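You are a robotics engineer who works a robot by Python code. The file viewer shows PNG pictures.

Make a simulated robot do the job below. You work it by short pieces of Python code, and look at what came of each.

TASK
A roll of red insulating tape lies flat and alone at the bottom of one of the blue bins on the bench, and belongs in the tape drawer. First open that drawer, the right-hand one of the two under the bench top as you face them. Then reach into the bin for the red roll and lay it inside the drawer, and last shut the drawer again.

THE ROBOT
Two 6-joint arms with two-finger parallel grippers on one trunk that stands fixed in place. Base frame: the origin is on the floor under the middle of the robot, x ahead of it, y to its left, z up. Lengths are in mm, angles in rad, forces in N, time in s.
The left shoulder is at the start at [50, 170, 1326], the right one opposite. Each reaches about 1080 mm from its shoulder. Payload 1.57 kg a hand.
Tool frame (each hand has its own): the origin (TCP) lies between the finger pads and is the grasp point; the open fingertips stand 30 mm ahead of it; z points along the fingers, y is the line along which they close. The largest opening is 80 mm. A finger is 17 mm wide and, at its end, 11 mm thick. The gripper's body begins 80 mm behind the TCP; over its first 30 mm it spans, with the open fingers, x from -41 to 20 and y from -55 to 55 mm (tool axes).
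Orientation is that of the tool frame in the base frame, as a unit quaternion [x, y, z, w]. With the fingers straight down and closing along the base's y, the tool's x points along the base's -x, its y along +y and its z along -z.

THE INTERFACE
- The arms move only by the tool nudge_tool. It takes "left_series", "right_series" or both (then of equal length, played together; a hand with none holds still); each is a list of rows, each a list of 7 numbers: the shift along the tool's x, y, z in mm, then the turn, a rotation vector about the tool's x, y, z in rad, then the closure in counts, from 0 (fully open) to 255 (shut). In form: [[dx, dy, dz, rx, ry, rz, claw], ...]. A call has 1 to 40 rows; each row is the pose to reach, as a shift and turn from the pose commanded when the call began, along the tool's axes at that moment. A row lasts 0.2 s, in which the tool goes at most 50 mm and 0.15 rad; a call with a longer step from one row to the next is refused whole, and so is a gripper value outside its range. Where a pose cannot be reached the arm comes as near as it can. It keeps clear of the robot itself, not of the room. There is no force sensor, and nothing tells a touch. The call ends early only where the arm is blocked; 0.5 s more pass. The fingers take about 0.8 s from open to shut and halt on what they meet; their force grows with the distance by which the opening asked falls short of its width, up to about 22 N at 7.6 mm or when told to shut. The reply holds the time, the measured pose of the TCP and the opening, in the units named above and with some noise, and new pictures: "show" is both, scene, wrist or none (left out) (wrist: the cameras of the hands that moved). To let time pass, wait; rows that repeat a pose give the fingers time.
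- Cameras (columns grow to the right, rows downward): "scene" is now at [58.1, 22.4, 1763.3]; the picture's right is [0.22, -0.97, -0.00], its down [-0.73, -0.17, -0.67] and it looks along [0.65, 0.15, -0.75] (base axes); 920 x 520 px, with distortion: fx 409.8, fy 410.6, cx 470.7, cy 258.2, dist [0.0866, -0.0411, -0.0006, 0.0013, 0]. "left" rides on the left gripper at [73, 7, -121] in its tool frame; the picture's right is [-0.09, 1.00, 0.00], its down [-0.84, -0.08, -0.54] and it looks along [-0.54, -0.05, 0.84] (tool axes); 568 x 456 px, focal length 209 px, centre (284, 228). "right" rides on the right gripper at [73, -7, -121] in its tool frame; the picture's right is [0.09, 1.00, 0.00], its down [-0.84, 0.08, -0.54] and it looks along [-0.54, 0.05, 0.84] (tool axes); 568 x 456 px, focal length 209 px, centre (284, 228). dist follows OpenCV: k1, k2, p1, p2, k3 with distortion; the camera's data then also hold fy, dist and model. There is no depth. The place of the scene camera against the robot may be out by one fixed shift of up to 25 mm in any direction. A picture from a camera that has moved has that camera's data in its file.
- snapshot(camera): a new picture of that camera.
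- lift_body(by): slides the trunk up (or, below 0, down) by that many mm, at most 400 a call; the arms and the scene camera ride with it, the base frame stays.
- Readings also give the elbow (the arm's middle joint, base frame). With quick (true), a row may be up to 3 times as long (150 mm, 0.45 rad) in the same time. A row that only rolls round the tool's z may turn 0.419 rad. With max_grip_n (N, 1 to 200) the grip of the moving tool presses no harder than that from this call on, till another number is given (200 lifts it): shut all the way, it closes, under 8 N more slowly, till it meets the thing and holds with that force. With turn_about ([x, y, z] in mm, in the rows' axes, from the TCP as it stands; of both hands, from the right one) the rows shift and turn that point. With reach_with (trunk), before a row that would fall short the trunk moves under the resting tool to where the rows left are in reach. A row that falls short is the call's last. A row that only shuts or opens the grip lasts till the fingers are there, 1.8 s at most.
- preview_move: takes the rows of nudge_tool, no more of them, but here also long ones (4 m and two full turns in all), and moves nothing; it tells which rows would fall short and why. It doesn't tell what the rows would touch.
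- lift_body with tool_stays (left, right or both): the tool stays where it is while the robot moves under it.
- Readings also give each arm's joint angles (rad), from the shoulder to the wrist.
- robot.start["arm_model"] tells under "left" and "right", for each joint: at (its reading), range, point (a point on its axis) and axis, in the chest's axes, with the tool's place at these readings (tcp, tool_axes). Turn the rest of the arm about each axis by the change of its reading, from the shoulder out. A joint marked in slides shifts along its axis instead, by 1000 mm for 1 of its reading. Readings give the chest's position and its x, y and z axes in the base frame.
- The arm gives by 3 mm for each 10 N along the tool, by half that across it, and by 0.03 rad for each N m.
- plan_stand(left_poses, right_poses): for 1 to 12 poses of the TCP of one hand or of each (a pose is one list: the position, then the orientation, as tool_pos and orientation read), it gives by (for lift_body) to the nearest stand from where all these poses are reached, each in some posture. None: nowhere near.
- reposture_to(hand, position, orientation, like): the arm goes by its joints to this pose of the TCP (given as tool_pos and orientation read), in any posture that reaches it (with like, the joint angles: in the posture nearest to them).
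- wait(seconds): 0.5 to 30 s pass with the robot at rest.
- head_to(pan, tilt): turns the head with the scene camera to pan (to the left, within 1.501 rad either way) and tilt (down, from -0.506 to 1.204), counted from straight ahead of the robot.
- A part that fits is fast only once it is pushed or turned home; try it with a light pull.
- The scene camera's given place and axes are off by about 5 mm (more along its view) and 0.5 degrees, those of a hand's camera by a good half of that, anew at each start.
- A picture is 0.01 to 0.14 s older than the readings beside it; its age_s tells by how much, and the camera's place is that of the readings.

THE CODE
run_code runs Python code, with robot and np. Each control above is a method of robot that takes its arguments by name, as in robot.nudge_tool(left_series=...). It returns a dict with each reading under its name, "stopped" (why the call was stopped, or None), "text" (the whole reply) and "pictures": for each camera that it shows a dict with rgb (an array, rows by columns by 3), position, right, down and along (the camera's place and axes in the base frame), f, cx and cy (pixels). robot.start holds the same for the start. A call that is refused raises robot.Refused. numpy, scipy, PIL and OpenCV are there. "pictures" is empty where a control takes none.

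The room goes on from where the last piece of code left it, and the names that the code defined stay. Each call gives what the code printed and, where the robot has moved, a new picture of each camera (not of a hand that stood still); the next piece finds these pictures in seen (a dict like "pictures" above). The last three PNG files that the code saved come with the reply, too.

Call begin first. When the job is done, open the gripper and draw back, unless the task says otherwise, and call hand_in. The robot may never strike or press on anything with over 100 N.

Request:
begin()

```text
The code runs in /workdir/runs/start0.
time_s: 0.0
left_tool_pos: [793.1, 170.4, 1103.5]
left_orientation: [0.0, 1.0, -0.001, 0.0]
left_opening: 80.0
left_joint angles: [0.0, 0.0, 0.136, 0.206, 0.0, -1.569, 0.0]
left_elbow: [690.1, 171.1, 1328.1]
right_tool_pos: [655.9, 27.5, 1103.1]
right_orientation: [0.0, 1.0, 0.0, -0.001]
right_opening: 79.8
right_joint angles: [-0.316, 0.0, 0.131, 0.105, 0.0, -1.569, 0.316]
right_elbow: [560.0, -4.1, 1325.1]
trunk travel left (down, up): [-831.0, 139.0]
chest position: [1.6, 1.3, 1324.5]
chest axes: [[1.0, 0.0, -0.0016], [0.0, 1.0, -0.0003], [0.0016, 0.0003, 1.0]]
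head pan, tilt: [0.225, 0.84]
at 0 s; pictures: scene, right, left
```

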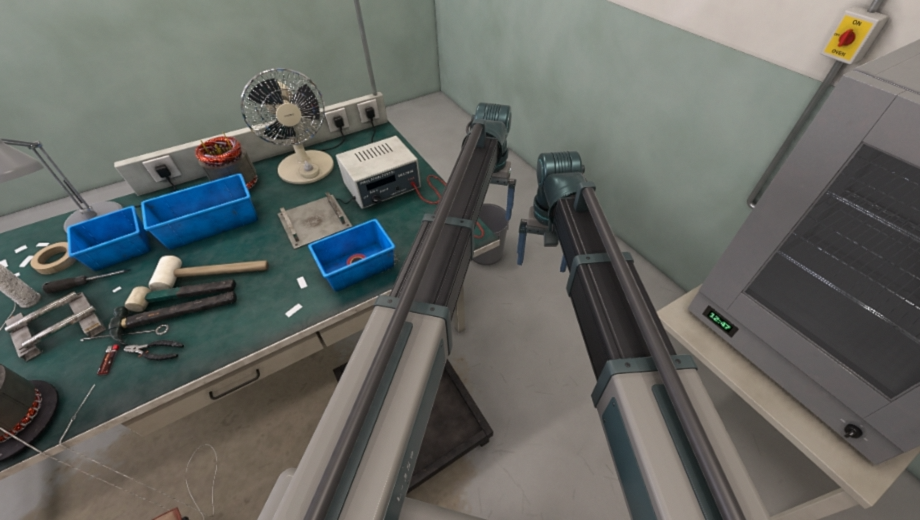

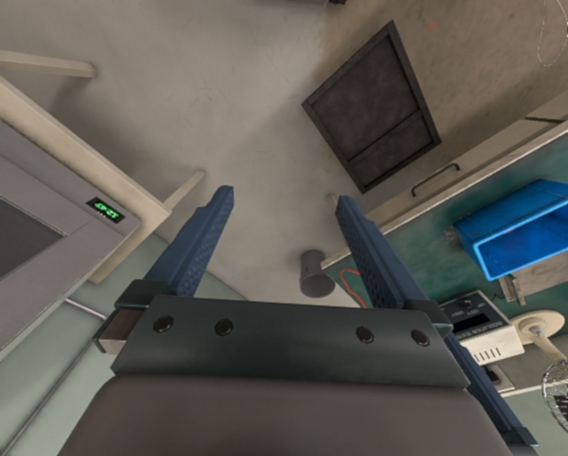

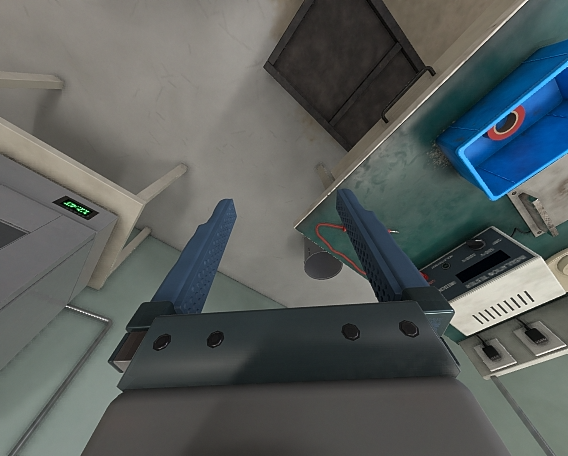

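```python
import json
s=robot.start
print(s.keys())
for k,v in s.items():
    if k not in('pictures','text'): print(k, v)
for k,v in s['pictures'].items():
    print(k,{a:b for a,b in v.items() if a!='rgb'})
```

```text
dict_keys(['stopped', 'text', 'time_s', 'left_tool_pos', 'left_orientation', 'left_opening', 'left_joint angles', 'left_elbow', 'right_tool_pos', 'right_orientation', 'right_opening', 'right_joint angles', 'right_elbow', 'trunk travel left (down, up)', 'chest position', 'chest axes', 'head pan, tilt', 'pictures', 'arm_model'])
stopped None
time_s 0.0
left_tool_pos [793.1, 170.4, 1103.5]
left_orientation [0.0, 1.0, -0.001, 0.0]
left_opening 80.0
left_joint angles [0.0, 0.0, 0.136, 0.206, 0.0, -1.569, 0.0]
left_elbow [690.1, 171.1, 1328.1]
right_tool_pos [655.9, 27.5, 1103.1]
right_orientation [0.0, 1.0, 0.0, -0.001]
right_opening 79.8
right_joint angles [-0.316, 0.0, 0.131, 0.105, 0.0, -1.569, 0.316]
right_elbow [560.0, -4.1, 1325.1]
trunk travel left (down, up) [-831.0, 139.0]
chest position [1.6, 1.3, 1324.5]
chest axes [[1.0, 0.0, -0.0016], [0.0, 1.0, -0.0003], [0.0016, 0.0003, 1.0]]
head pan, tilt [0.225, 0.84]
arm_model {'left': {'at': [0.0, 0.0, 0.13579, 0.20577, -0.00017, -1.5694, 0.0], 'range': [[-1.8675, 1.8675], [0.0, 0.0], [0.0, 0.24435], [0.0, 0.24435], [-2.86234, 2.86234], [-2.00713, 2.00713], [-3.00197, 3.00197]], 'point': [[48.1, 169.6, -109.2], [47.9, 169.6, 0.8], [463.7, 169.6, 1.5], [689.5, 169.6, 1.9], [689.5, 169.6, 1.9], [789.5, 169.6, 2.0], [789.7, 169.6, -63.0]], 'axis': [[-0.0016, -0.0003, 1.0], [0.0, 0.0, 0.0], [1.0, -0.0001, 0.0016], [1.0, -0.0001, 0.0016], [-1.0, 0.0001, -0.0016], [0.0, -1.0, -0.0005], [-0.003, -0.0005, 1.0]], 'slides': [False, False, True, True, False, False, False], 'tcp': [790.2, 169.7, -218.0], 'tool_axes':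 [[-1.0, 0.0001, -0.003], [0.0001, 1.0, 0.0005], [0.003, 0.0005, -1.0]]}, 'right': {'at': [-0.3166, 0.00017, 0.13125, 0.10542, 0.00035, -1.56975, 0.31643], 'range': [[-1.8675, 1.8675], [0.0, 0.0], [0.0, 0.24435], [0.0, 0.24435], [-2.86234, 2.86234], [-2.00713, 2.00713], [-3.00197, 3.00197]], 'point': [[48.1, -170.4, -109.3], [47.9, -170.4, 0.7], [438.7, -42.4, 1.4], [557.9, -3.3, 1.6], [557.9, -3.3, 1.6], [653.0, 27.8, 1.8], [653.1, 27.9, -63.2]], 'axis': [[0.0016, 0.0003, -1.0], [0.0, 0.0, 0.0], [0.9503, 0.3113, 0.0016], [0.9503, 0.3113, 0.0016], [0.9503, 0.3113, 0.0016], [0.3113, -0.9503, -0.0002], [0.0025, 0.001, -1.0]], 'slides': [False, False, True, True, False, False, False], 'tcp': [653.5, 28.0, -218.2], 'tool_axes': [[-1.0, -0.0002, -0.0025], [-0.0002, 1.0, 0.001], [0.0025, 0.001, -1.0]]}}
scene {'position': array([  58.1,   22.4, 1763.3]), 'right': array([ 2.235e-01, -9.747e-01, -1.000e-04]), 'down': array([-0.727 , -0.1667, -0.6661]), 'along': array([ 0.6493,  0.1489, -0.7458]), 'f': 409.8, 'cx': 470.7, 'cy': 258.2, 'fy': 410.6, 'dist': array([ 0.0866, -0.0411, -0.0006,  0.0013,  0.    ]), 'model': 'radial', 'age_s': 0.025}
right {'position': array([ 583.4,   21.2, 1224.9]), 'right': array([-0.0939,  0.9956,  0.001 ]), 'down': array([0.8365, 0.0783, 0.5423]), 'along': array([ 0.5399,  0.0518, -0.8401]), 'f': 208.8, 'cx': 284.0, 'cy': 228.0, 'age_s': 0.03}
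left {'position': array([ 719.5,  177.6, 1226.7]), 'right': array([ 9.010e-02,  9.959e-01, -1.000e-04]), 'down': array([ 0.837 , -0.0756,  0.5419]), 'along': array([ 0.5397, -0.0489, -0.8404]), 'f': 208.8, 'cx': 284.0, 'cy': 228.0, 'age_s': 0.022}
at 0 s; pictures: none, as the robot has not moved
```

```python
import cv2
from PIL import Image
from scipy.spatial.transform import Rotation as R
np.set_printoptions(precision=3,suppress=True,linewidth=150)
def ray(p,u,v):
    f=p['f'];fy=p.get('fy',f)
    if 'dist' in p:
        K=np.array([[f,0,p['cx']],[0,fy,p['cy']],[0,0,1]])
        x,y=cv2.undistortPoints(np.array([[[u,v]]],float),K,np.array(p['dist'],float))[0,0]
    else:
        x,y=(u-p['cx'])/f,(v-p['cy'])/fy
    d=x*np.array(p['right'])+y*np.array(p['down'])+np.array(p['along'])
    return np.array(p['position'],float),d/np.linalg.norm(d)
def onz(p,u,v,z):
    o,d=ray(p,u,v); return o+d*(z-o[2])/d[2]
def proj(p,X):
    X=np.array(X,float)-p['position']
    x,y,z=X@p['right'],X@p['down'],X@p['along']
    x/=z;y/=z
    if 'dist' in p:
        k1,k2,p1,p2,k3=p['dist'];r2=x*x+y*y;c=1+k1*r2+k2*r2*r2+k3*r2**3
        x,y=x*c+2*p1*x*y+p2*(r2+2*x*x),y*c+p1*(r2+2*y*y)+2*p2*x*y
    return np.array([p['f']*x+p['cx'],p.get('fy',p['f'])*y+p['cy']])
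def tri(obs):
    A=np.zeros((3,3));b=np.zeros(3)
    for p,u,v in obs:
        o,d=ray(p,u,v);M=np.eye(3)-np.outer(d,d);A+=M;b+=M@o
    X=np.linalg.solve(A,b)
    return X,[np.round(proj(p,X)-[u,v],1) for p,u,v in obs]
def crop(p,x0,y0,x1,y1,s,name,grid=0):
    im=p['rgb'][y0:y1,x0:x1]
    im=cv2.resize(np.ascontiguousarray(im),None,fx=s,fy=s,interpolation=cv2.INTER_CUBIC)
    if grid:
        for x in range((x0//grid+1)*grid,x1,grid):
            X=int((x-x0+.5)*s);cv2.line(im,(X,0),(X,8),(255,255,0),1);cv2.putText(im,str(x),(X-12,20),0,0.4,(255,255,0),1)
        for y in range((y0//grid+1)*grid,y1,grid):
            Y=int((y-y0+.5)*s);cv2.line(im,(0,Y),(8,Y),(255,255,0),1);cv2.putText(im,str(y),(10,Y+4),0,0.4,(255,255,0),1)
    Image.fromarray(im).save(name)
P0=robot.start['pictures']
r=robot.head_to(pan=0.9,tilt=0.9)
S1=r['pictures']['scene']
print(r['text'])
crop(P0['left'],340,0,568,228,4,'a.png',20)
crop(P0['scene'],280,180,520,380,4,'b.png',20)
crop(P0['right'],340,80,568,308,4,'c.png',20)
```

```text
time_s: 1.4
left_tool_pos: [793.1, 170.6, 1103.5]
left_orientation: [0.0, 1.0, -0.001, -0.001]
left_opening: 80.0
left_joint angles: [0.0, 0.0, 0.136, 0.206, 0.0, -1.571, 0.0]
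left_elbow: [690.1, 171.1, 1328.1]
right_tool_pos: [656.0, 27.6, 1103.1]
right_orientation: [0.0, 1.0, 0.0, -0.001]
right_opening: 79.8
right_joint angles: [-0.316, 0.0, 0.131, 0.106, 0.0, -1.571, 0.316]
right_elbow: [560.0, -4.1, 1325.1]
trunk travel left (down, up): [-831.0, 139.0]
chest position: [1.6, 1.3, 1324.5]
chest axes: [[1.0, 0.0, -0.0016], [0.0, 1.0, -0.0003], [0.0016, 0.0003, 1.0]]
head pan, tilt: [0.899, 0.899]
at 1 s; pictures: scene, a.png, b.png, c.png
```

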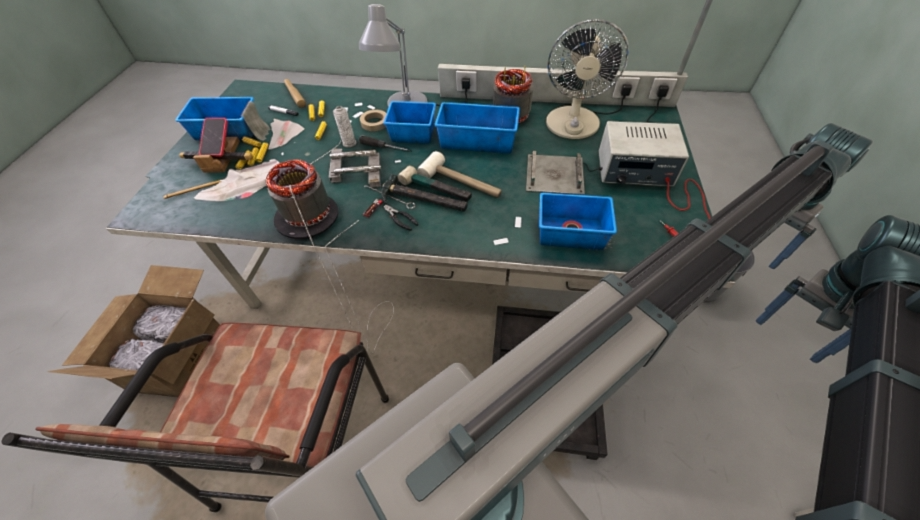

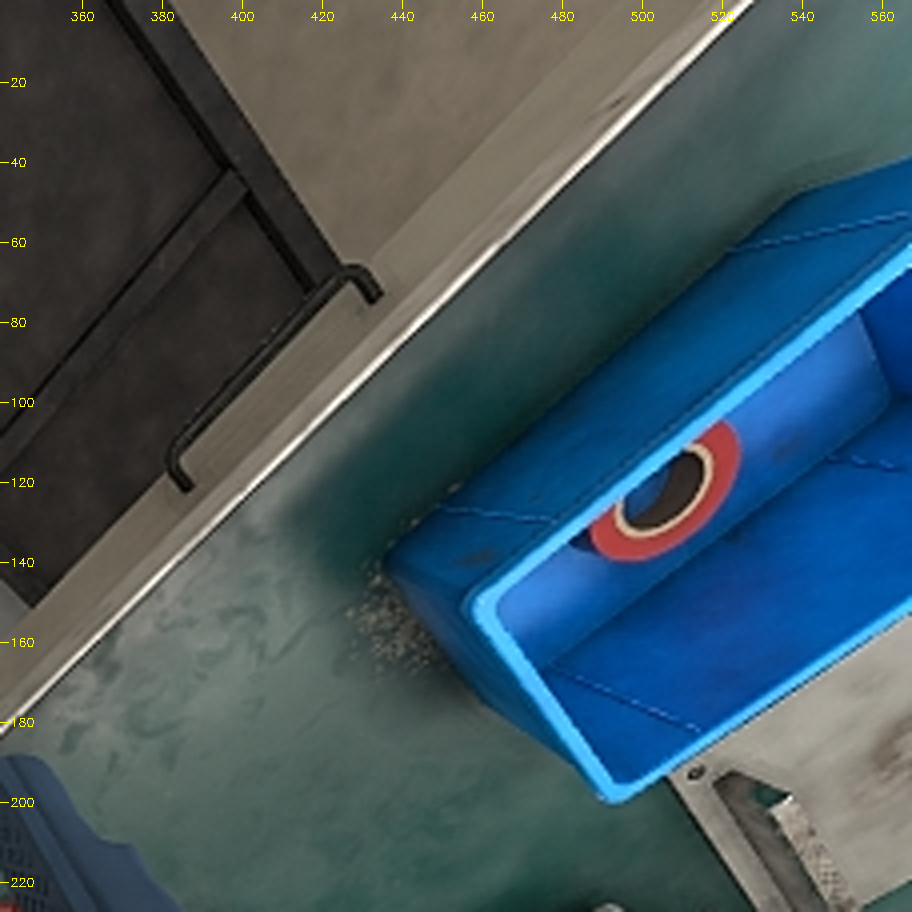

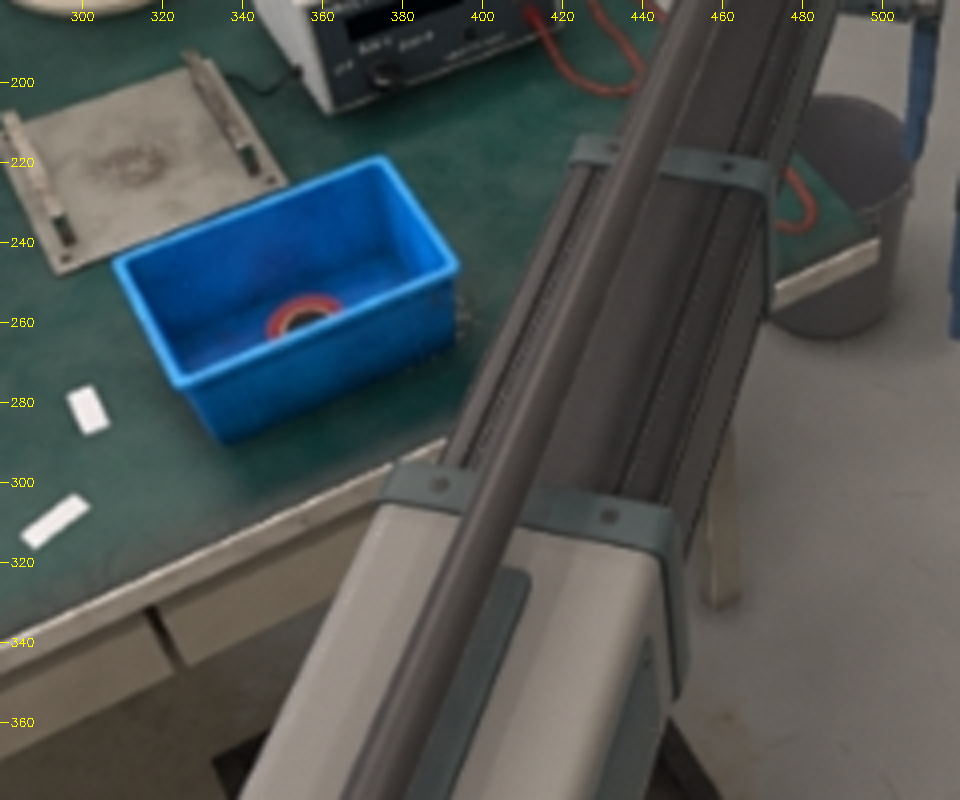

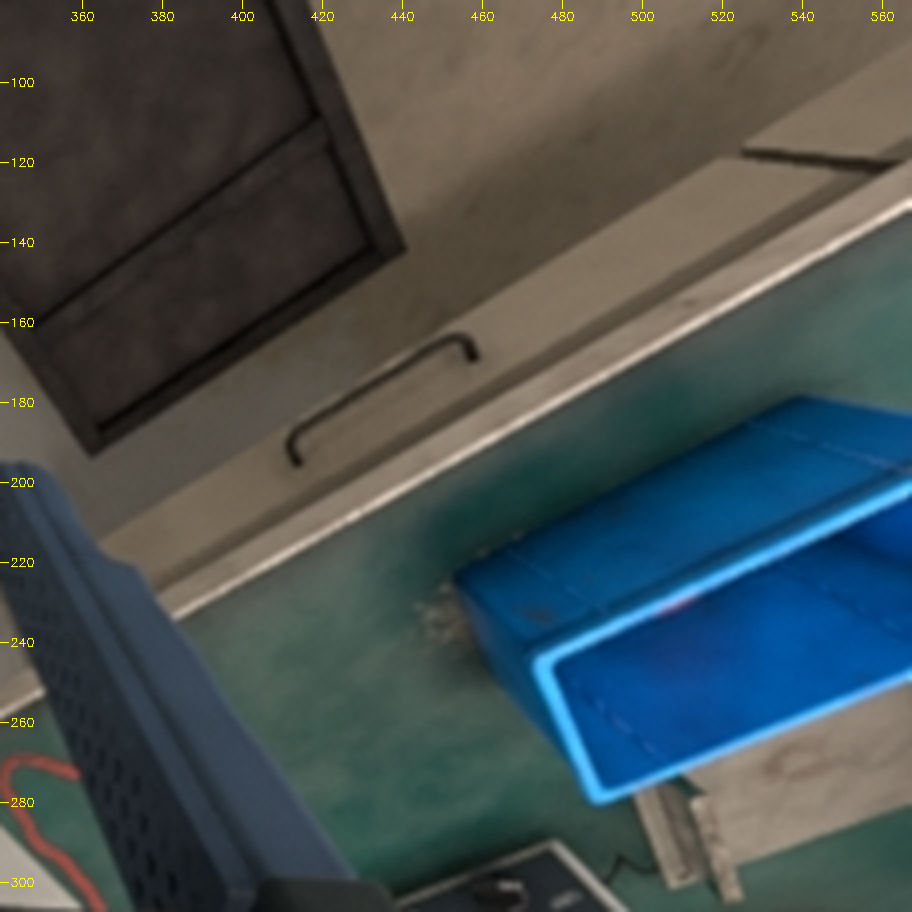

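```python
L,Rr,S0=P0['left'],P0['right'],P0['scene']
print('handle foot R',tri([(L,386,121.5),(Rr,413.5,195.5)]))
print('handle foot L',tri([(L,433.5,73.5),(Rr,458,169)]))
print('handle bend R',tri([(L,381.5,114),(Rr,411.5,189)]))
print('handle bend L',tri([(L,427,65.5),(Rr,454.5,163)]))
print('bin rim near right',tri([(L,457,150),(Rr,472.5,243.5),(S0,394,245.5)]))
print('bin rim far right',tri([(L,492,200),(Rr,488,280),(S0,375,218)]))
print('bin bottom near right',tri([(L,435,140),(Rr,452.5,223.5)]))
print('bin bottom near left',tri([(L,538,48),(Rr,539,178),(S0,335,290)]))
print('bench corner',tri([(L,294,228),(Rr,320,264),(S0,498.5,239)]))
crop(S1,330,170,730,330,3,'a.png',20)
```

```text
handle foot R (array([797.188, 417.866, 665.608]), [array([ 0.5, -0.5]), array([-0.5,  0.3])])
handle foot L (array([711.54 , 504.836, 664.699]), [array([ 0.7, -0.7]), array([-0.7,  0.3])])
handle bend R (array([780.318, 406.664, 660.804]), [array([ 0.6, -0.7]), array([-0.6,  0.4])])
handle bend L (array([696.472, 485.612, 666.567]), [array([ 0.5, -0.5]), array([-0.5,  0.3])])
bin rim near right (array([811.392, 429.444, 890.468]), [array([-3.8, -3.2]), array([0.4, 4.8]), array([-1.4,  1. ])])
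bin rim far right (array([905.159, 522.712, 892.494]), [array([-1.3, -1.7]), array([0.4, 3.9]), array([-0.7,  1.6])])
bin bottom near right (array([828.386, 486.227, 759.721]), [array([ 0.9, -0.7]), array([-0.8,  0.3])])
bin bottom near left (array([690.599, 581.065, 792.265]), [array([-1.2, -3.7]), array([-1.4,  3.1]), array([-1. ,  0.1])])
bench corner (array([1017.378,  165.333,  762.794]), [array([-4.4, -0.4]), array([-2.1,  5. ]), array([-5.6,  3. ])])
at 1 s; pictures: a.png
```

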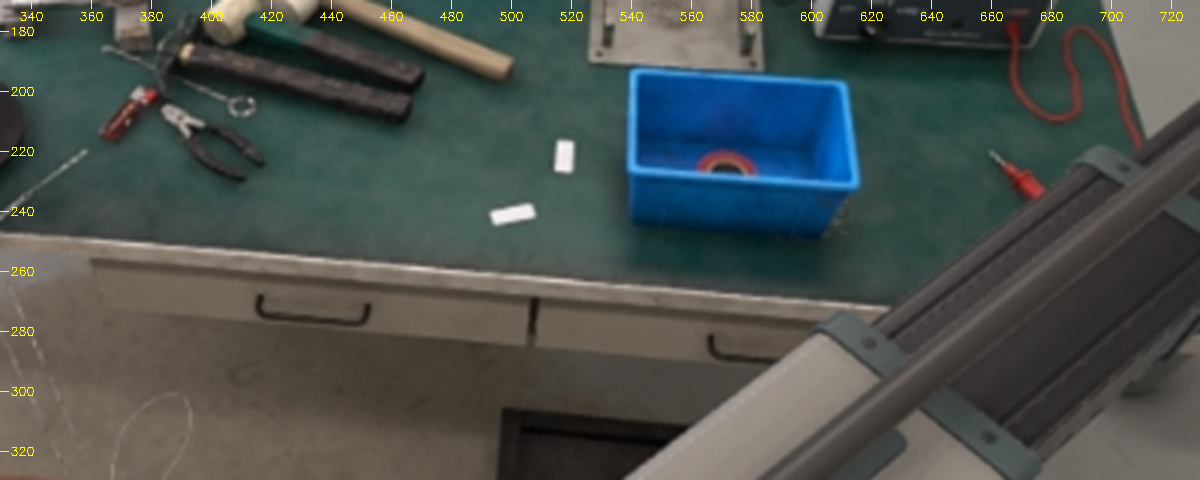

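```python
print(robot.preview_move(left_series=[[0,0,-20,0,0,0,0],[0,0,-50,0,0,0,0],[0,0,-100,0,0,0,0]])['text'])
print(robot.preview_move(left_series=[[0,0,20,0,0,0,0],[0,0,50,0,0,0,0],[0,0,100,0,0,0,0],[0,0,200,0,0,0,0]])['text'])
r=robot.head_to(pan=1.45,tilt=1.1);S2=r['pictures']['scene'];Image.fromarray(S2['rgb']).save('a.png')
r=robot.head_to(pan=-1.2,tilt=1.1);S3=r['pictures']['scene'];Image.fromarray(S3['rgb']).save('b.png')
r=robot.head_to(pan=0.0,tilt=1.2);S4=r['pictures']['scene']
```

```text
left hand would fall short: row 1, 2, 3 (row 1: the arm can't take that pose from this posture; short by 20.0 mm and 0.0 rad; the last pose is in reach with the trunk moved by 100.0 mm; with reach_with the robot looks for a place from which the rows are in reach)
left hand would fall short: row 1, 2, 3, 4 (row 1: the arm can't take that pose from this posture; short by 20.0 mm and 0.0 rad; the last pose is in reach with the trunk moved by -200.0 mm; with reach_with the robot looks for a place from which the rows are in reach)
at 7 s; pictures: scene, a.png, b.png
```

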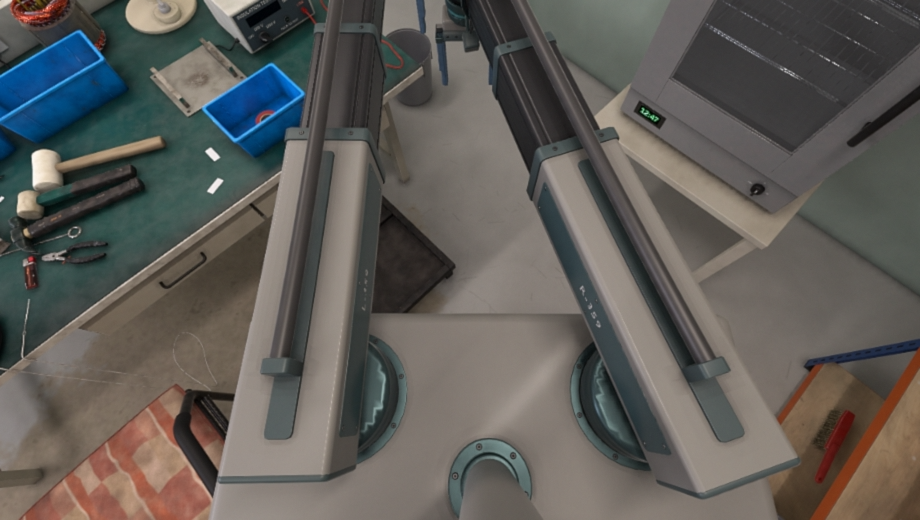

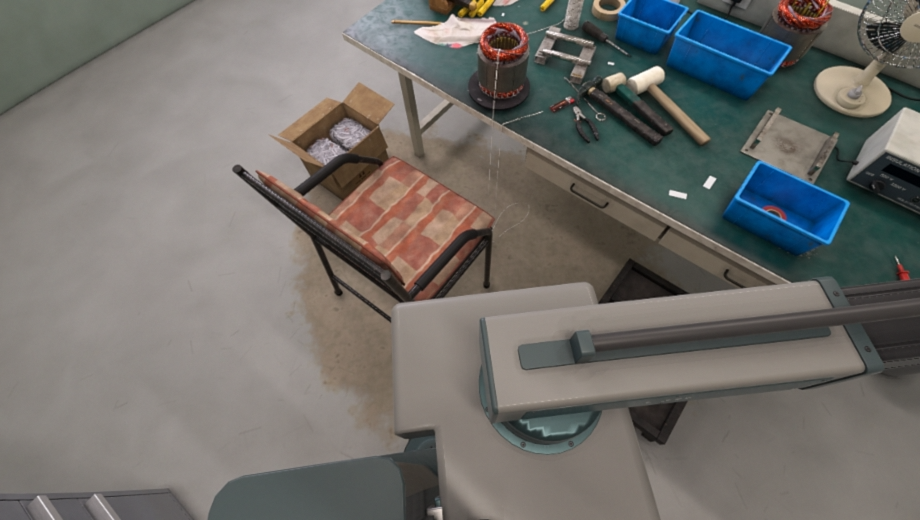

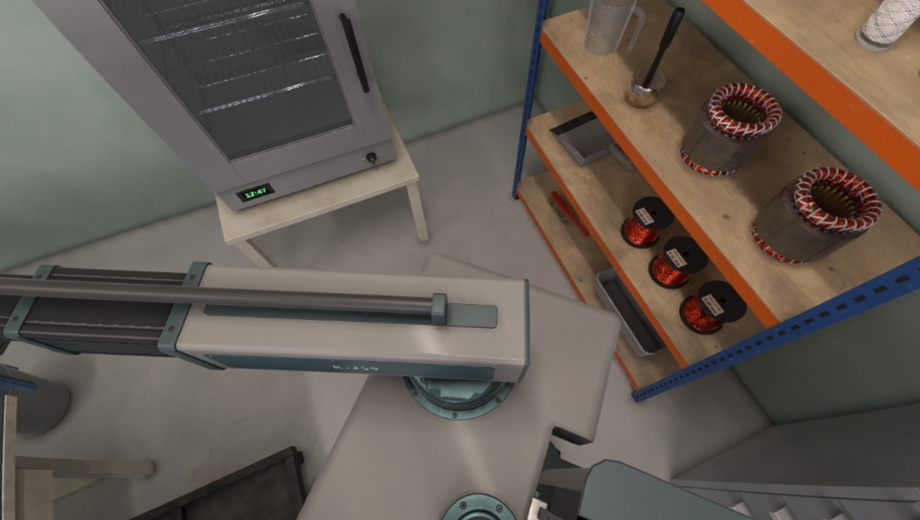

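```python
print('chest', onz(S2,590,284,1215),onz(S2,394,306,1215),onz(S4,480,315,1215),onz(S3,433,254,1215),onz(S3,618,316,1215))
for z in (450,):
    print('seat',[onz(S1,u,v,z) for u,v in [(220,325),(360,335),(310,465),(160,440)]])
print('chair armrest', onz(S1,355,350,660),onz(S1,315,430,660),onz(S2,485,232,660),onz(S2,412,295,660))
print('chair back', onz(S1,257,462,880),onz(S2,385,275,880),onz(S1,8,440,880),onz(S2,238,170,880))
print('oven table corner',tri([(S0,657,311),(L,146,203),(Rr,170,210)]))
print('oven table', onz(S3,226,241,700),onz(S3,417,175,700),onz(S4,765,245,700))
print('tray',[onz(Rr,u,v,130) for u,v in [(302,103),(391,20),(441,142),(363,193)]])
print('edge',[onz(S1,u,v,760) for u,v in [(107,229),(330,247),(620,271)]])
print('gap',onz(S1,508,269,720),onz(S1,507,285,620))
```

```text
chest [ 162.176  281.413 1215.   ] [-108.552  281.762 1215.   ] [ 152.132  -11.407 1215.   ] [ 139.925 -305.992 1215.   ] [-126.669 -310.544 1215.   ]
seat [array([-215.268, 1202.799,  450.   ]), array([145.121, 859.863, 450.   ]), array([-163.429,  583.338,  450.   ]), array([-471.566,  922.508,  450.   ])]
chair armrest [ 90.837 700.052 660.   ] [-90.856 568.249 660.   ] [ 90.648 704.647 660.   ] [-142.126  525.643  660.   ]
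chair back [-178.445  484.708  880.   ] [-177.66   491.019  880.   ] [-544.902  829.813  880.   ] [-541.559  835.128  880.   ]
oven table corner (array([1055.613, -433.143,  453.696]), [array([-7.6,  7. ]), array([-2.2,  2.8]), array([-4.1,  4. ])])
oven table [ 848.406 -361.253  700.   ] [ 445.913 -775.878  700.   ] [ 467.941 -778.161  700.   ]
tray [array([612.568, 106.516, 130.   ]), array([312.403, 405.259, 130.   ]), array([711.939, 812.626, 130.   ]), array([1011.836,  509.883,  130.   ])]
edge [array([-316.531, 1502.988,  760.   ]), array([ 193.263, 1005.278,  760.   ]), array([831.967, 377.334, 760.   ])]
gap [597.314 611.535 720.   ] [605.447 615.233 620.   ]
at 7 s; pictures: none, as the robot has not moved
```

```python
from scipy.spatial.transform import Slerp
ST={}
def upd(r):
    for k,v in r.items():
        if k not in('pictures','text'): ST[k]=v
    if r.get('stopped'): print('STOPPED',r['stopped'])
    return r
upd(r)
def pose(h): return np.array(ST[h+'_tool_pos'],float),R.from_quat(ST[h+'_orientation'])
def wrist(h):
    p,q=pose(h);return p-220*q.as_matrix()[:,2]
CL={'left':0,'right':0}
def rows_for(h,poses,claw=None):
    p,q=pose(h);out=[]
    for P,Q in poses:
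        out.append([float(a) for a in list(q.inv().apply(P-p))+list((q.inv()*Q).as_rotvec())]+[int(CL[h] if claw is None else claw)])
    return out
def wpath(h,Wxy_list,Q=None,step=30,astep=0.1):
    # wrist-centre path at constant height
    p,q=pose(h);W0=wrist(h);Q=q if Q is None else Q
    pts=[W0]+[np.array([w[0],w[1],W0[2]]) for w in Wxy_list]
    d=np.r_[0,np.cumsum([np.linalg.norm(b-a) for a,b in zip(pts,pts[1:])])]
    ang=(q.inv()*Q).magnitude()
    n=int(max(1,np.ceil((d[-1]+220*ang*0.7)/step),np.ceil(ang/astep)))
    sl=Slerp([0,1],R.concatenate([q,Q]));out=[]
    for i in range(1,n+1):
        t=i/n;W=np.array([np.interp(t*d[-1],d,[a[k] for a in pts]) for k in range(3)]);Qi=sl(t)
        out.append((W+220*Qi.as_matrix()[:,2],Qi))
    return out
def show():
    for h in('left','right'):
        print(h,ST[h+'_tool_pos'],ST[h+'_orientation'],'open',ST[h+'_opening'],'j',ST[h+'_joint angles'],'W',wrist(h))
    print('chest',ST['chest position'],'t',ST['time_s'])
def play(h,poses,claw=None,check=True,**kw):
    rows=rows_for(h,poses,claw)
    if check:
        t=robot.preview_move(**{h+'_series':rows})['text']
        if 'short' in t and 'would fall short' in t:
            print('NOT RUN:',t);return None
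    if claw is not None: CL[h]=claw
    return upd(robot.nudge_tool(**{h+'_series':rows},**kw))
def frame(z,y):
    z=np.array(z,float);z/=np.linalg.norm(z);y=np.array(y,float);y=y-z*(y@z);y/=np.linalg.norm(y)
    return R.from_matrix(np.c_[np.cross(y,z),y,z])
def down(yaw): return frame([0,0,-1],[-np.sin(yaw),np.cos(yaw),0])
def pol(h,r,deg):
    s=np.array([50,170 if h=='left' else -170]);a=np.radians(deg);return s+r*np.array([np.cos(a),np.sin(a)])
# first a look over the bin on the way
ps=wpath('left',[pol('left',800,22)],down(np.radians(45.5)))
print(len(ps),robot.preview_move(left_series=rows_for('left',ps))['text'])
r=play('left',ps,show='both');show();LA=r['pictures']['left']
```

```text
15 every row is in reach
left [793.4, 470.4, 1103.2] [-0.389, 0.921, -0.002, -0.001] open 80.0 j [0.386, 0.0, 0.168, 0.232, 0.002, -1.571, 0.412] W [ 793.463  471.382 1323.198]
right [657.3, 30.1, 1104.2] [0.0, 1.0, 0.0, -0.001] open 79.8 j [-0.316, 0.0, 0.131, 0.106, 0.0, -1.571, 0.316] W [ 657.74   30.1  1324.2 ]
chest [1.2, 1.4, 1324.5] t 10.7
at 11 s; pictures: scene, left
```

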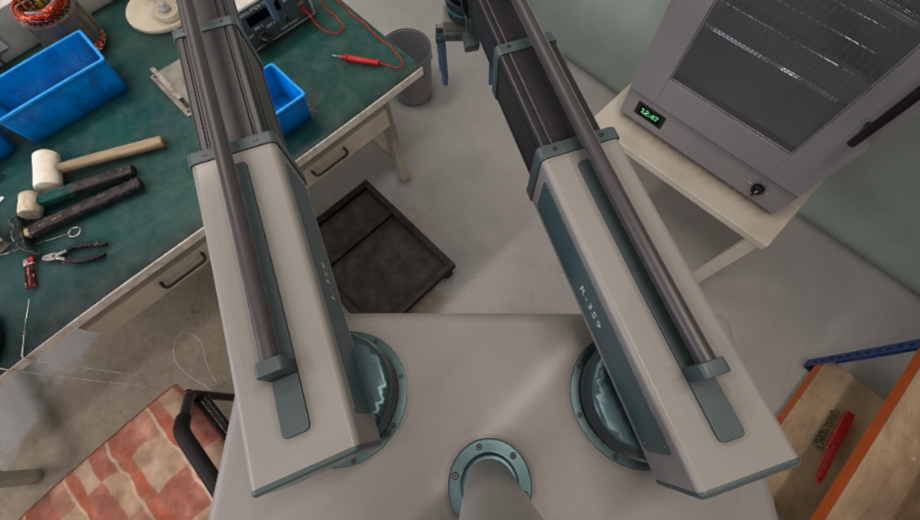

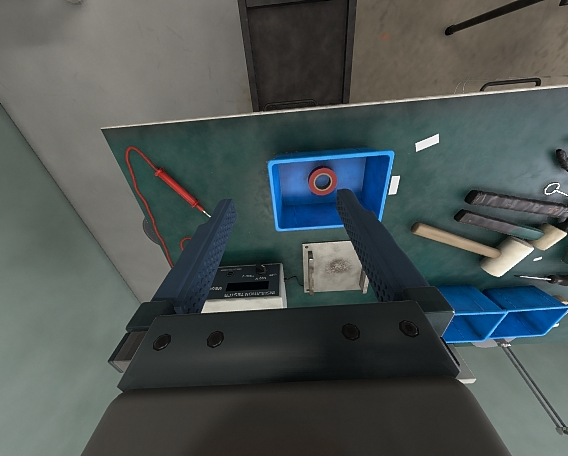

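```python
LA=robot.snapshot(camera='left')['pictures']['left']
r=play('left',wpath('left',[[700,610]]),show='wrist');show()
LB=robot.snapshot(camera='left')['pictures']['left']
crop(LA,250,130,410,250,6,'a.png',10)
crop(LB,140,120,320,250,6,'b.png',10)
```

```text
left [699.6, 608.0, 1103.7] [-0.387, 0.922, -0.001, 0.001] open 80.0 j [0.595, 0.0, 0.161, 0.222, 0.003, -1.571, 0.201] W [ 699.024  608.235 1323.699]
right [657.2, 30.2, 1104.3] [0.0, 1.0, 0.0, -0.001] open 79.8 j [-0.316, 0.0, 0.131, 0.106, 0.0, -1.571, 0.316] W [ 657.64   30.2  1324.3 ]
chest [1.0, 1.5, 1324.5] t 12.4
at 12 s; pictures: scene, left, a.png, b.png
```

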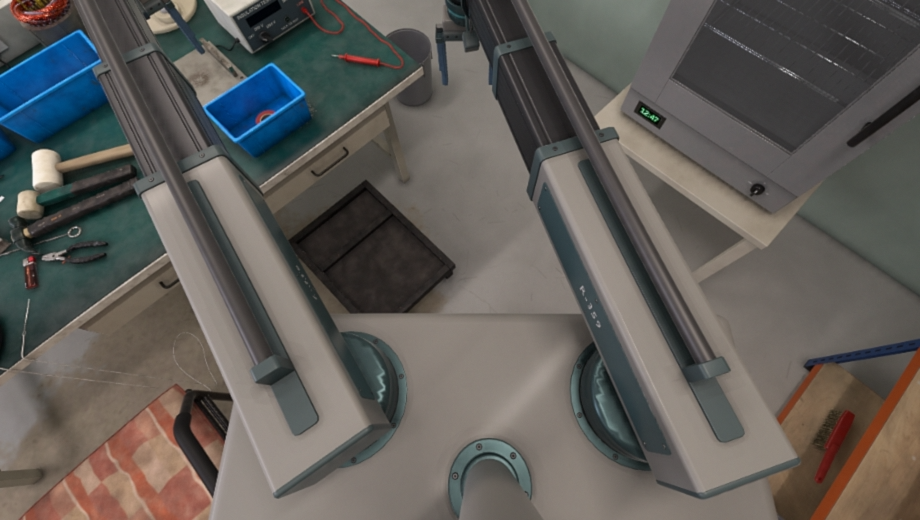

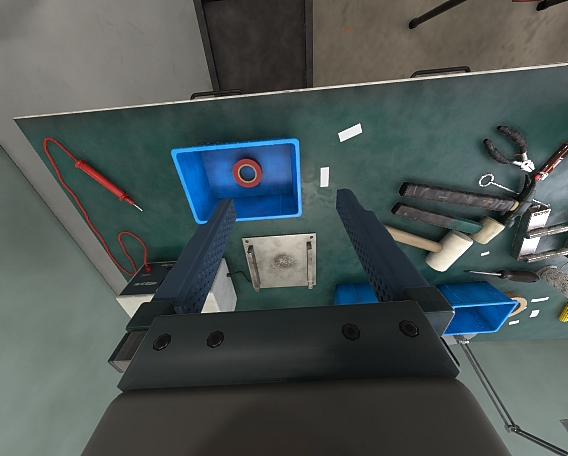

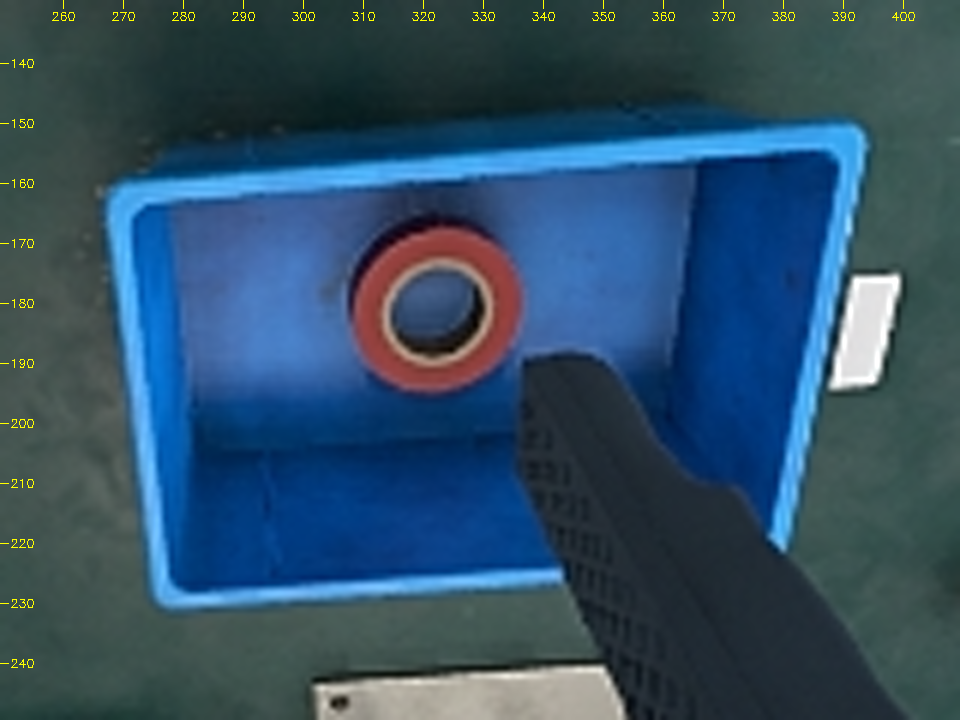

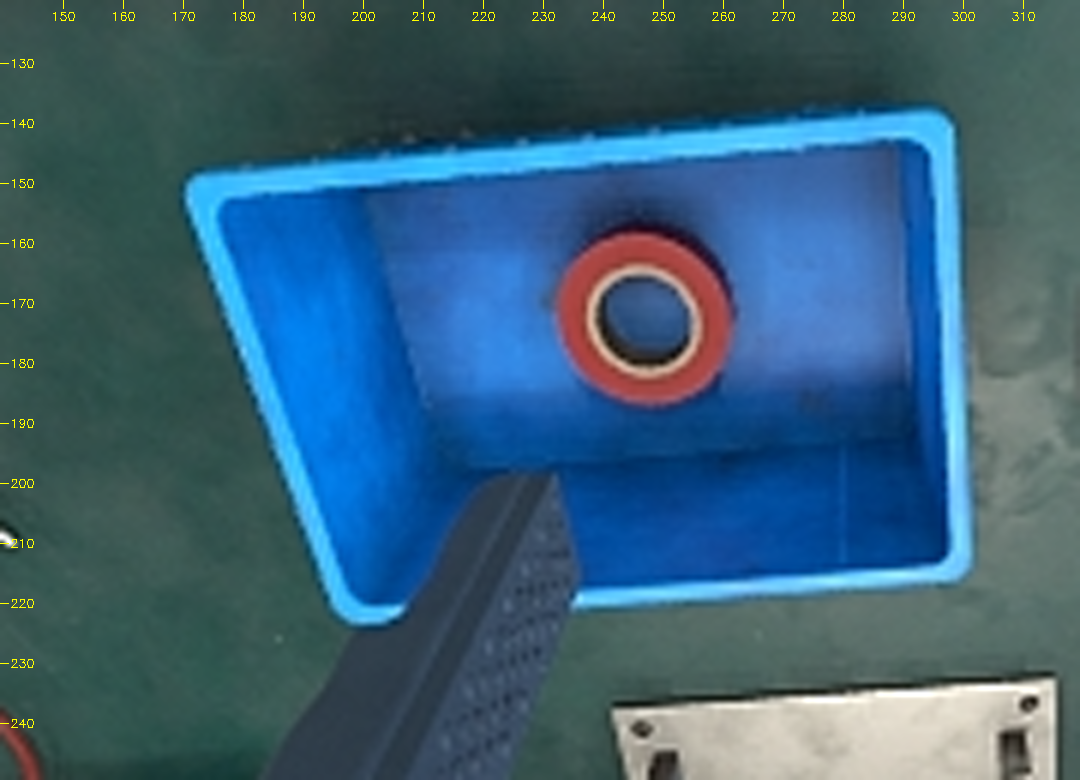

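```python
print('roll',tri([(LA,322.5,181.3),(LB,247,172.7)]))
print('roll3',tri([(LA,322.5,181.3),(LB,247,172.7),(L,506,122)]))
print('rim inner NR',tri([(LA,271,164),(LB,175,153)]))
print('rim inner NL',tri([(LA,389.5,154),(LB,294.5,142.5)]))
print('rim inner FR',tri([(LA,278,227.5),(LB,198,221)]))
print('floor FR',tri([(LA,282,205),(LB,214,198)]))
print('plate corner',tri([(LA,301.5,243.5),(LB,241.5,237)]))
print('bench corner',tri([(LA,101,129),(LB,14,119)]))
print('paper',tri([(LA,427,143),(LB,350,132.5)]))
for z in (780,):
    print([onz(LA,u,v,z) for u,v in [(308.5,181),(336.5,181),(323,167),(322,195)]])
print('edge',[onz(LA,u,v,760) for u,v in [(101,129),(560,86)]],[onz(LB,u,v,760) for u,v in [(14,119),(560,65)]])
r=play('left',wpath('left',[pol('left',560,48),pol('left',410,62)],down(np.radians(45.5))),show='none');show()
r=robot.head_to(pan=0.55,tilt=0.95);upd(r);S5=r['pictures']['scene']
```

```text
roll (array([805.634, 591.674, 781.54 ]), [array([ 0. , -0.1]), array([-0. ,  0.2])])
roll3 (array([803.749, 590.767, 786.519]), [array([ 0.7, -0.2]), array([-0.2, -0. ]), array([-0.6,  0.7])])
rim inner NR (array([831.541, 472.018, 852.801]), [array([ 0. , -0.1]), array([0. , 0.2])])
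rim inner NL (array([685.375, 618.204, 851.21 ]), [array([-0.,  0.]), array([ 0., -0.])])
rim inner FR (array([927.032, 566.7  , 854.546]), [array([-0.1,  0.5]), array([ 0. , -0.5])])
floor FR (array([916.467, 567.647, 760.457]), [array([-0. , -0.1]), array([0. , 0.1])])
plate corner (array([970.715, 684.133, 761.017]), [array([ 0. , -0.5]), array([-0.1,  0.5])])
bench corner (array([1024.999,  175.853,  758.825]), [array([-0. , -0.2]), array([0.1, 0.2])])
paper (array([608.194, 706.662, 759.082]), [array([ 0.1, -0.3]), array([-0.1,  0.3])])
[array([825.784, 568.366, 780.   ]), array([785.559, 615.568, 780.   ]), array([783.329, 570.321, 780.   ]), array([829.751, 615.315, 780.   ])]
edge [array([1024.642,  176.641,  760.   ]), array([398.96 , 800.661, 760.   ])] [array([1023.653,  176.682,  760.   ]), array([297.715, 903.287, 760.   ])]
NOT RUN: left hand would fall short: row 14, 15, 16 (row 14: the arm can't take that pose from this posture; short by 20.0 mm and 0.0 rad; another posture of the arm reaches the last pose; with reach_with the robot looks for a place from which the rows are in reach)
left [699.6, 608.0, 1103.7] [-0.387, 0.922, -0.001, 0.001] open 80.0 j [0.595, 0.0, 0.161, 0.222, 0.003, -1.571, 0.201] W [ 699.024  608.235 1323.699]
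right [657.2, 30.2, 1104.3] [0.0, 1.0, 0.0, -0.001] open 79.8 j [-0.316, 0.0, 0.131, 0.106, 0.0, -1.571, 0.316] W [ 657.64   30.2  1324.3 ]
chest [1.0, 1.5, 1324.5] t 12.4
at 14 s; pictures: scene
```

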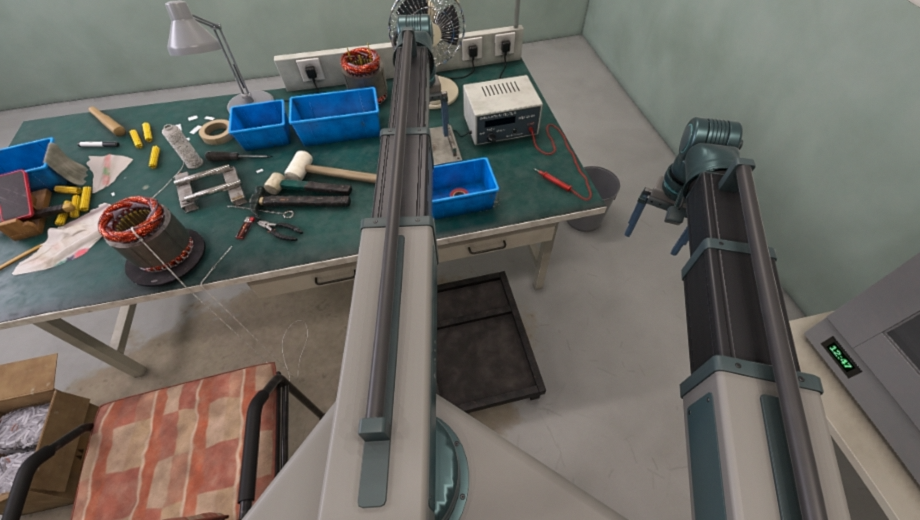

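```python
r=play('left',wpath('left',[pol('left',560,48),pol('left',520,58)],down(np.radians(45.5))),show='none');show()
p,q=pose('left');w=pol('left',420,62)
r=upd(robot.reposture_to(hand='left',position=[float(w[0]),float(w[1]),float(p[2])],orientation=[float(a) for a in down(np.radians(45)).as_quat()],like=[1.082,0,0.01,0.01,0,-1.571,-0.297]));show()
```

```text
left [324.4, 611.9, 1103.4] [-0.387, 0.922, -0.002, 0.0] open 80.0 j [1.018, 0.0, 0.031, 0.087, 0.003, -1.571, -0.222] W [ 324.059  612.711 1323.398]
right [657.1, 30.1, 1104.7] [0.0, 1.0, 0.0, -0.001] open 79.8 j [-0.316, 0.0, 0.131, 0.106, 0.0, -1.571, 0.316] W [ 657.54   30.1  1324.7 ]
chest [1.0, 1.1, 1324.6] t 16.8
left [247.9, 540.7, 1103.9] [-0.382, 0.924, -0.001, -0.001] open 80.0 j [1.082, 0.0, 0.002, 0.017, 0.0, -1.573, -0.297] W [ 248.139  541.275 1323.899]
right [657.1, 30.1, 1104.7] [0.0, 1.0, 0.0, -0.001] open 79.8 j [-0.316, 0.0, 0.133, 0.106, 0.0, -1.571, 0.316] W [ 657.54   30.1  1324.7 ]
chest [0.9, 1.0, 1324.6] t 18.4
at 18 s; pictures: scene, left
```

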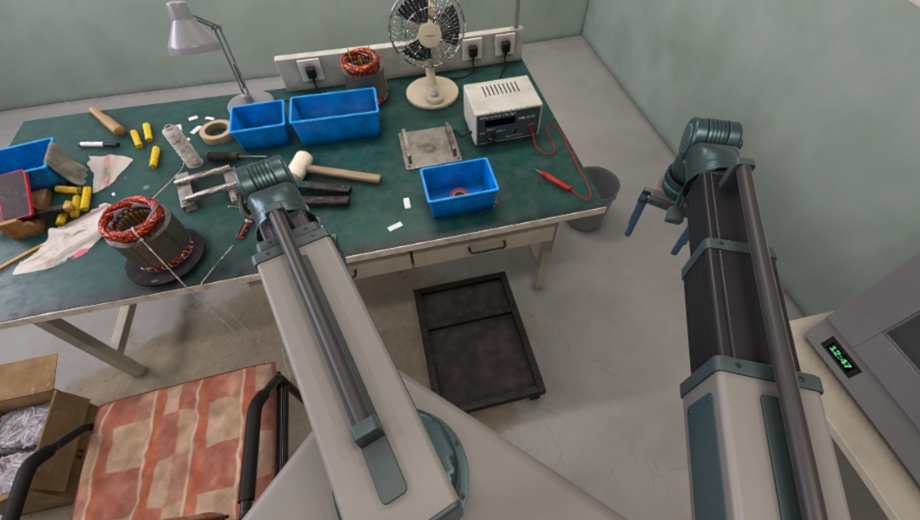

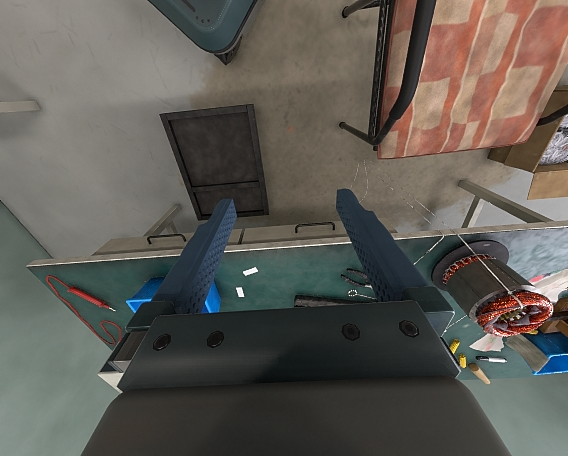

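```python
N=np.array([1,1,0])/2**.5;T=np.array([-1,1,0])/2**.5;Z=np.array([0,0,1.])
def abz(p): p=np.array(p,float);return np.array([p@N,p@T,p[2]])
def xyz(a,b,z): return a*N+b*T+z*Z
th=np.radians(12)
zt=N*np.cos(th)-Z*np.sin(th)
QH=frame(zt,Z)
print(QH.as_matrix())
W=xyz(450,-207,wrist('right')[2]);P=W+220*zt
r=upd(robot.reposture_to(hand='right',position=P.tolist(),orientation=QH.as_quat().tolist(),like=[-0.689,0,0.068,0.068,0.4,-0.23,1.2]));show()
r=upd(robot.lift_body(by=-350));show()
```

```text
[[-0.707  0.147  0.692]
 [ 0.707  0.147  0.692]
 [ 0.     0.978 -0.208]]
left [247.7, 541.2, 1103.8] [-0.382, 0.924, -0.001, -0.001] open 80.0 j [1.082, 0.0, 0.002, 0.017, 0.0, -1.573, -0.297] W [ 247.939  541.775 1323.799]
right [617.8, 326.6, 1277.7] [0.296, 0.72, 0.58, 0.24] open 79.8 j [-0.688, 0.0, 0.08, 0.058, 0.435, -0.234, 1.124] W [ 466.231  174.116 1324.343]
chest [0.6, 1.4, 1324.6] t 20.9
left [246.9, 541.3, 754.2] [-0.382, 0.924, -0.001, -0.001] open 80.0 j [1.084, 0.0, 0.002, 0.017, 0.0, -1.573, -0.298] W [247.139 541.875 974.199]
right [618.8, 325.2, 927.4] [0.296, 0.72, 0.58, 0.24] open 79.8 j [-0.688, 0.0, 0.08, 0.058, 0.436, -0.234, 1.122] W [467.231 172.716 974.043]
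chest [0.1, 0.8, 973.9] t 25.2
at 25 s; pictures: scene, right, left
```

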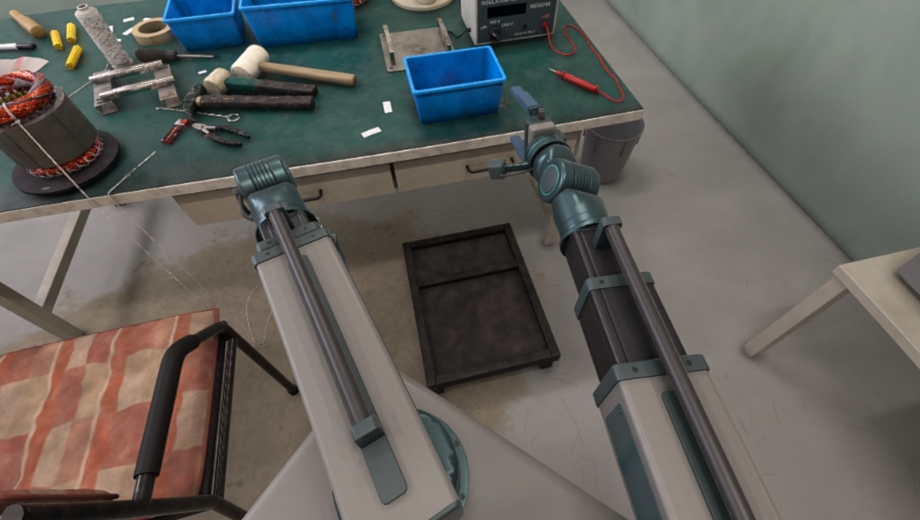

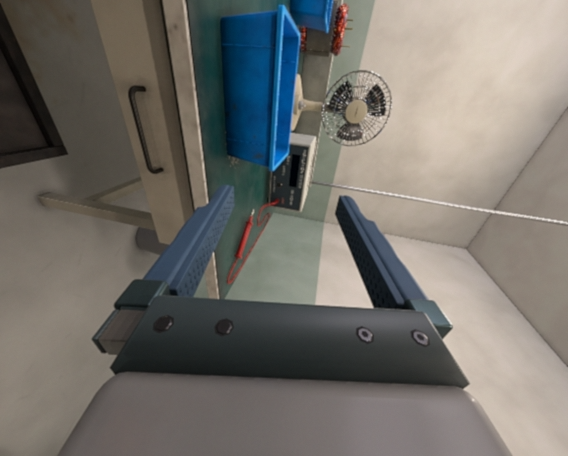

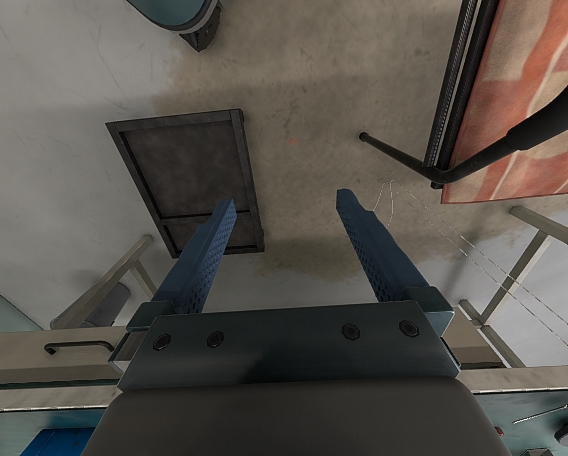

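```python
RA=robot.snapshot(camera='right')['pictures']['right'];LC=seen['left']
r=upd(robot.lift_body(by=-260));show()
r=upd(robot.head_to(pan=0.5,tilt=0.55))
RB=robot.snapshot(camera='right')['pictures']['right']
crop(RA,100,70,200,190,7,'a.png',10)
crop(RB,220,60,340,200,6,'b.png',10)
```

```text
left [246.5, 539.8, 495.0] [-0.382, 0.924, -0.001, -0.001] open 80.0 j [1.082, 0.0, 0.002, 0.017, 0.0, -1.573, -0.297] W [246.739 540.375 714.999]
right [617.3, 324.0, 668.2] [0.296, 0.72, 0.58, 0.24] open 79.8 j [-0.688, 0.0, 0.08, 0.058, 0.438, -0.234, 1.121] W [465.731 171.516 714.843]
chest [-0.7, 0.9, 713.9] t 28.6
at 30 s; pictures: scene, right, left, a.png, b.png
```

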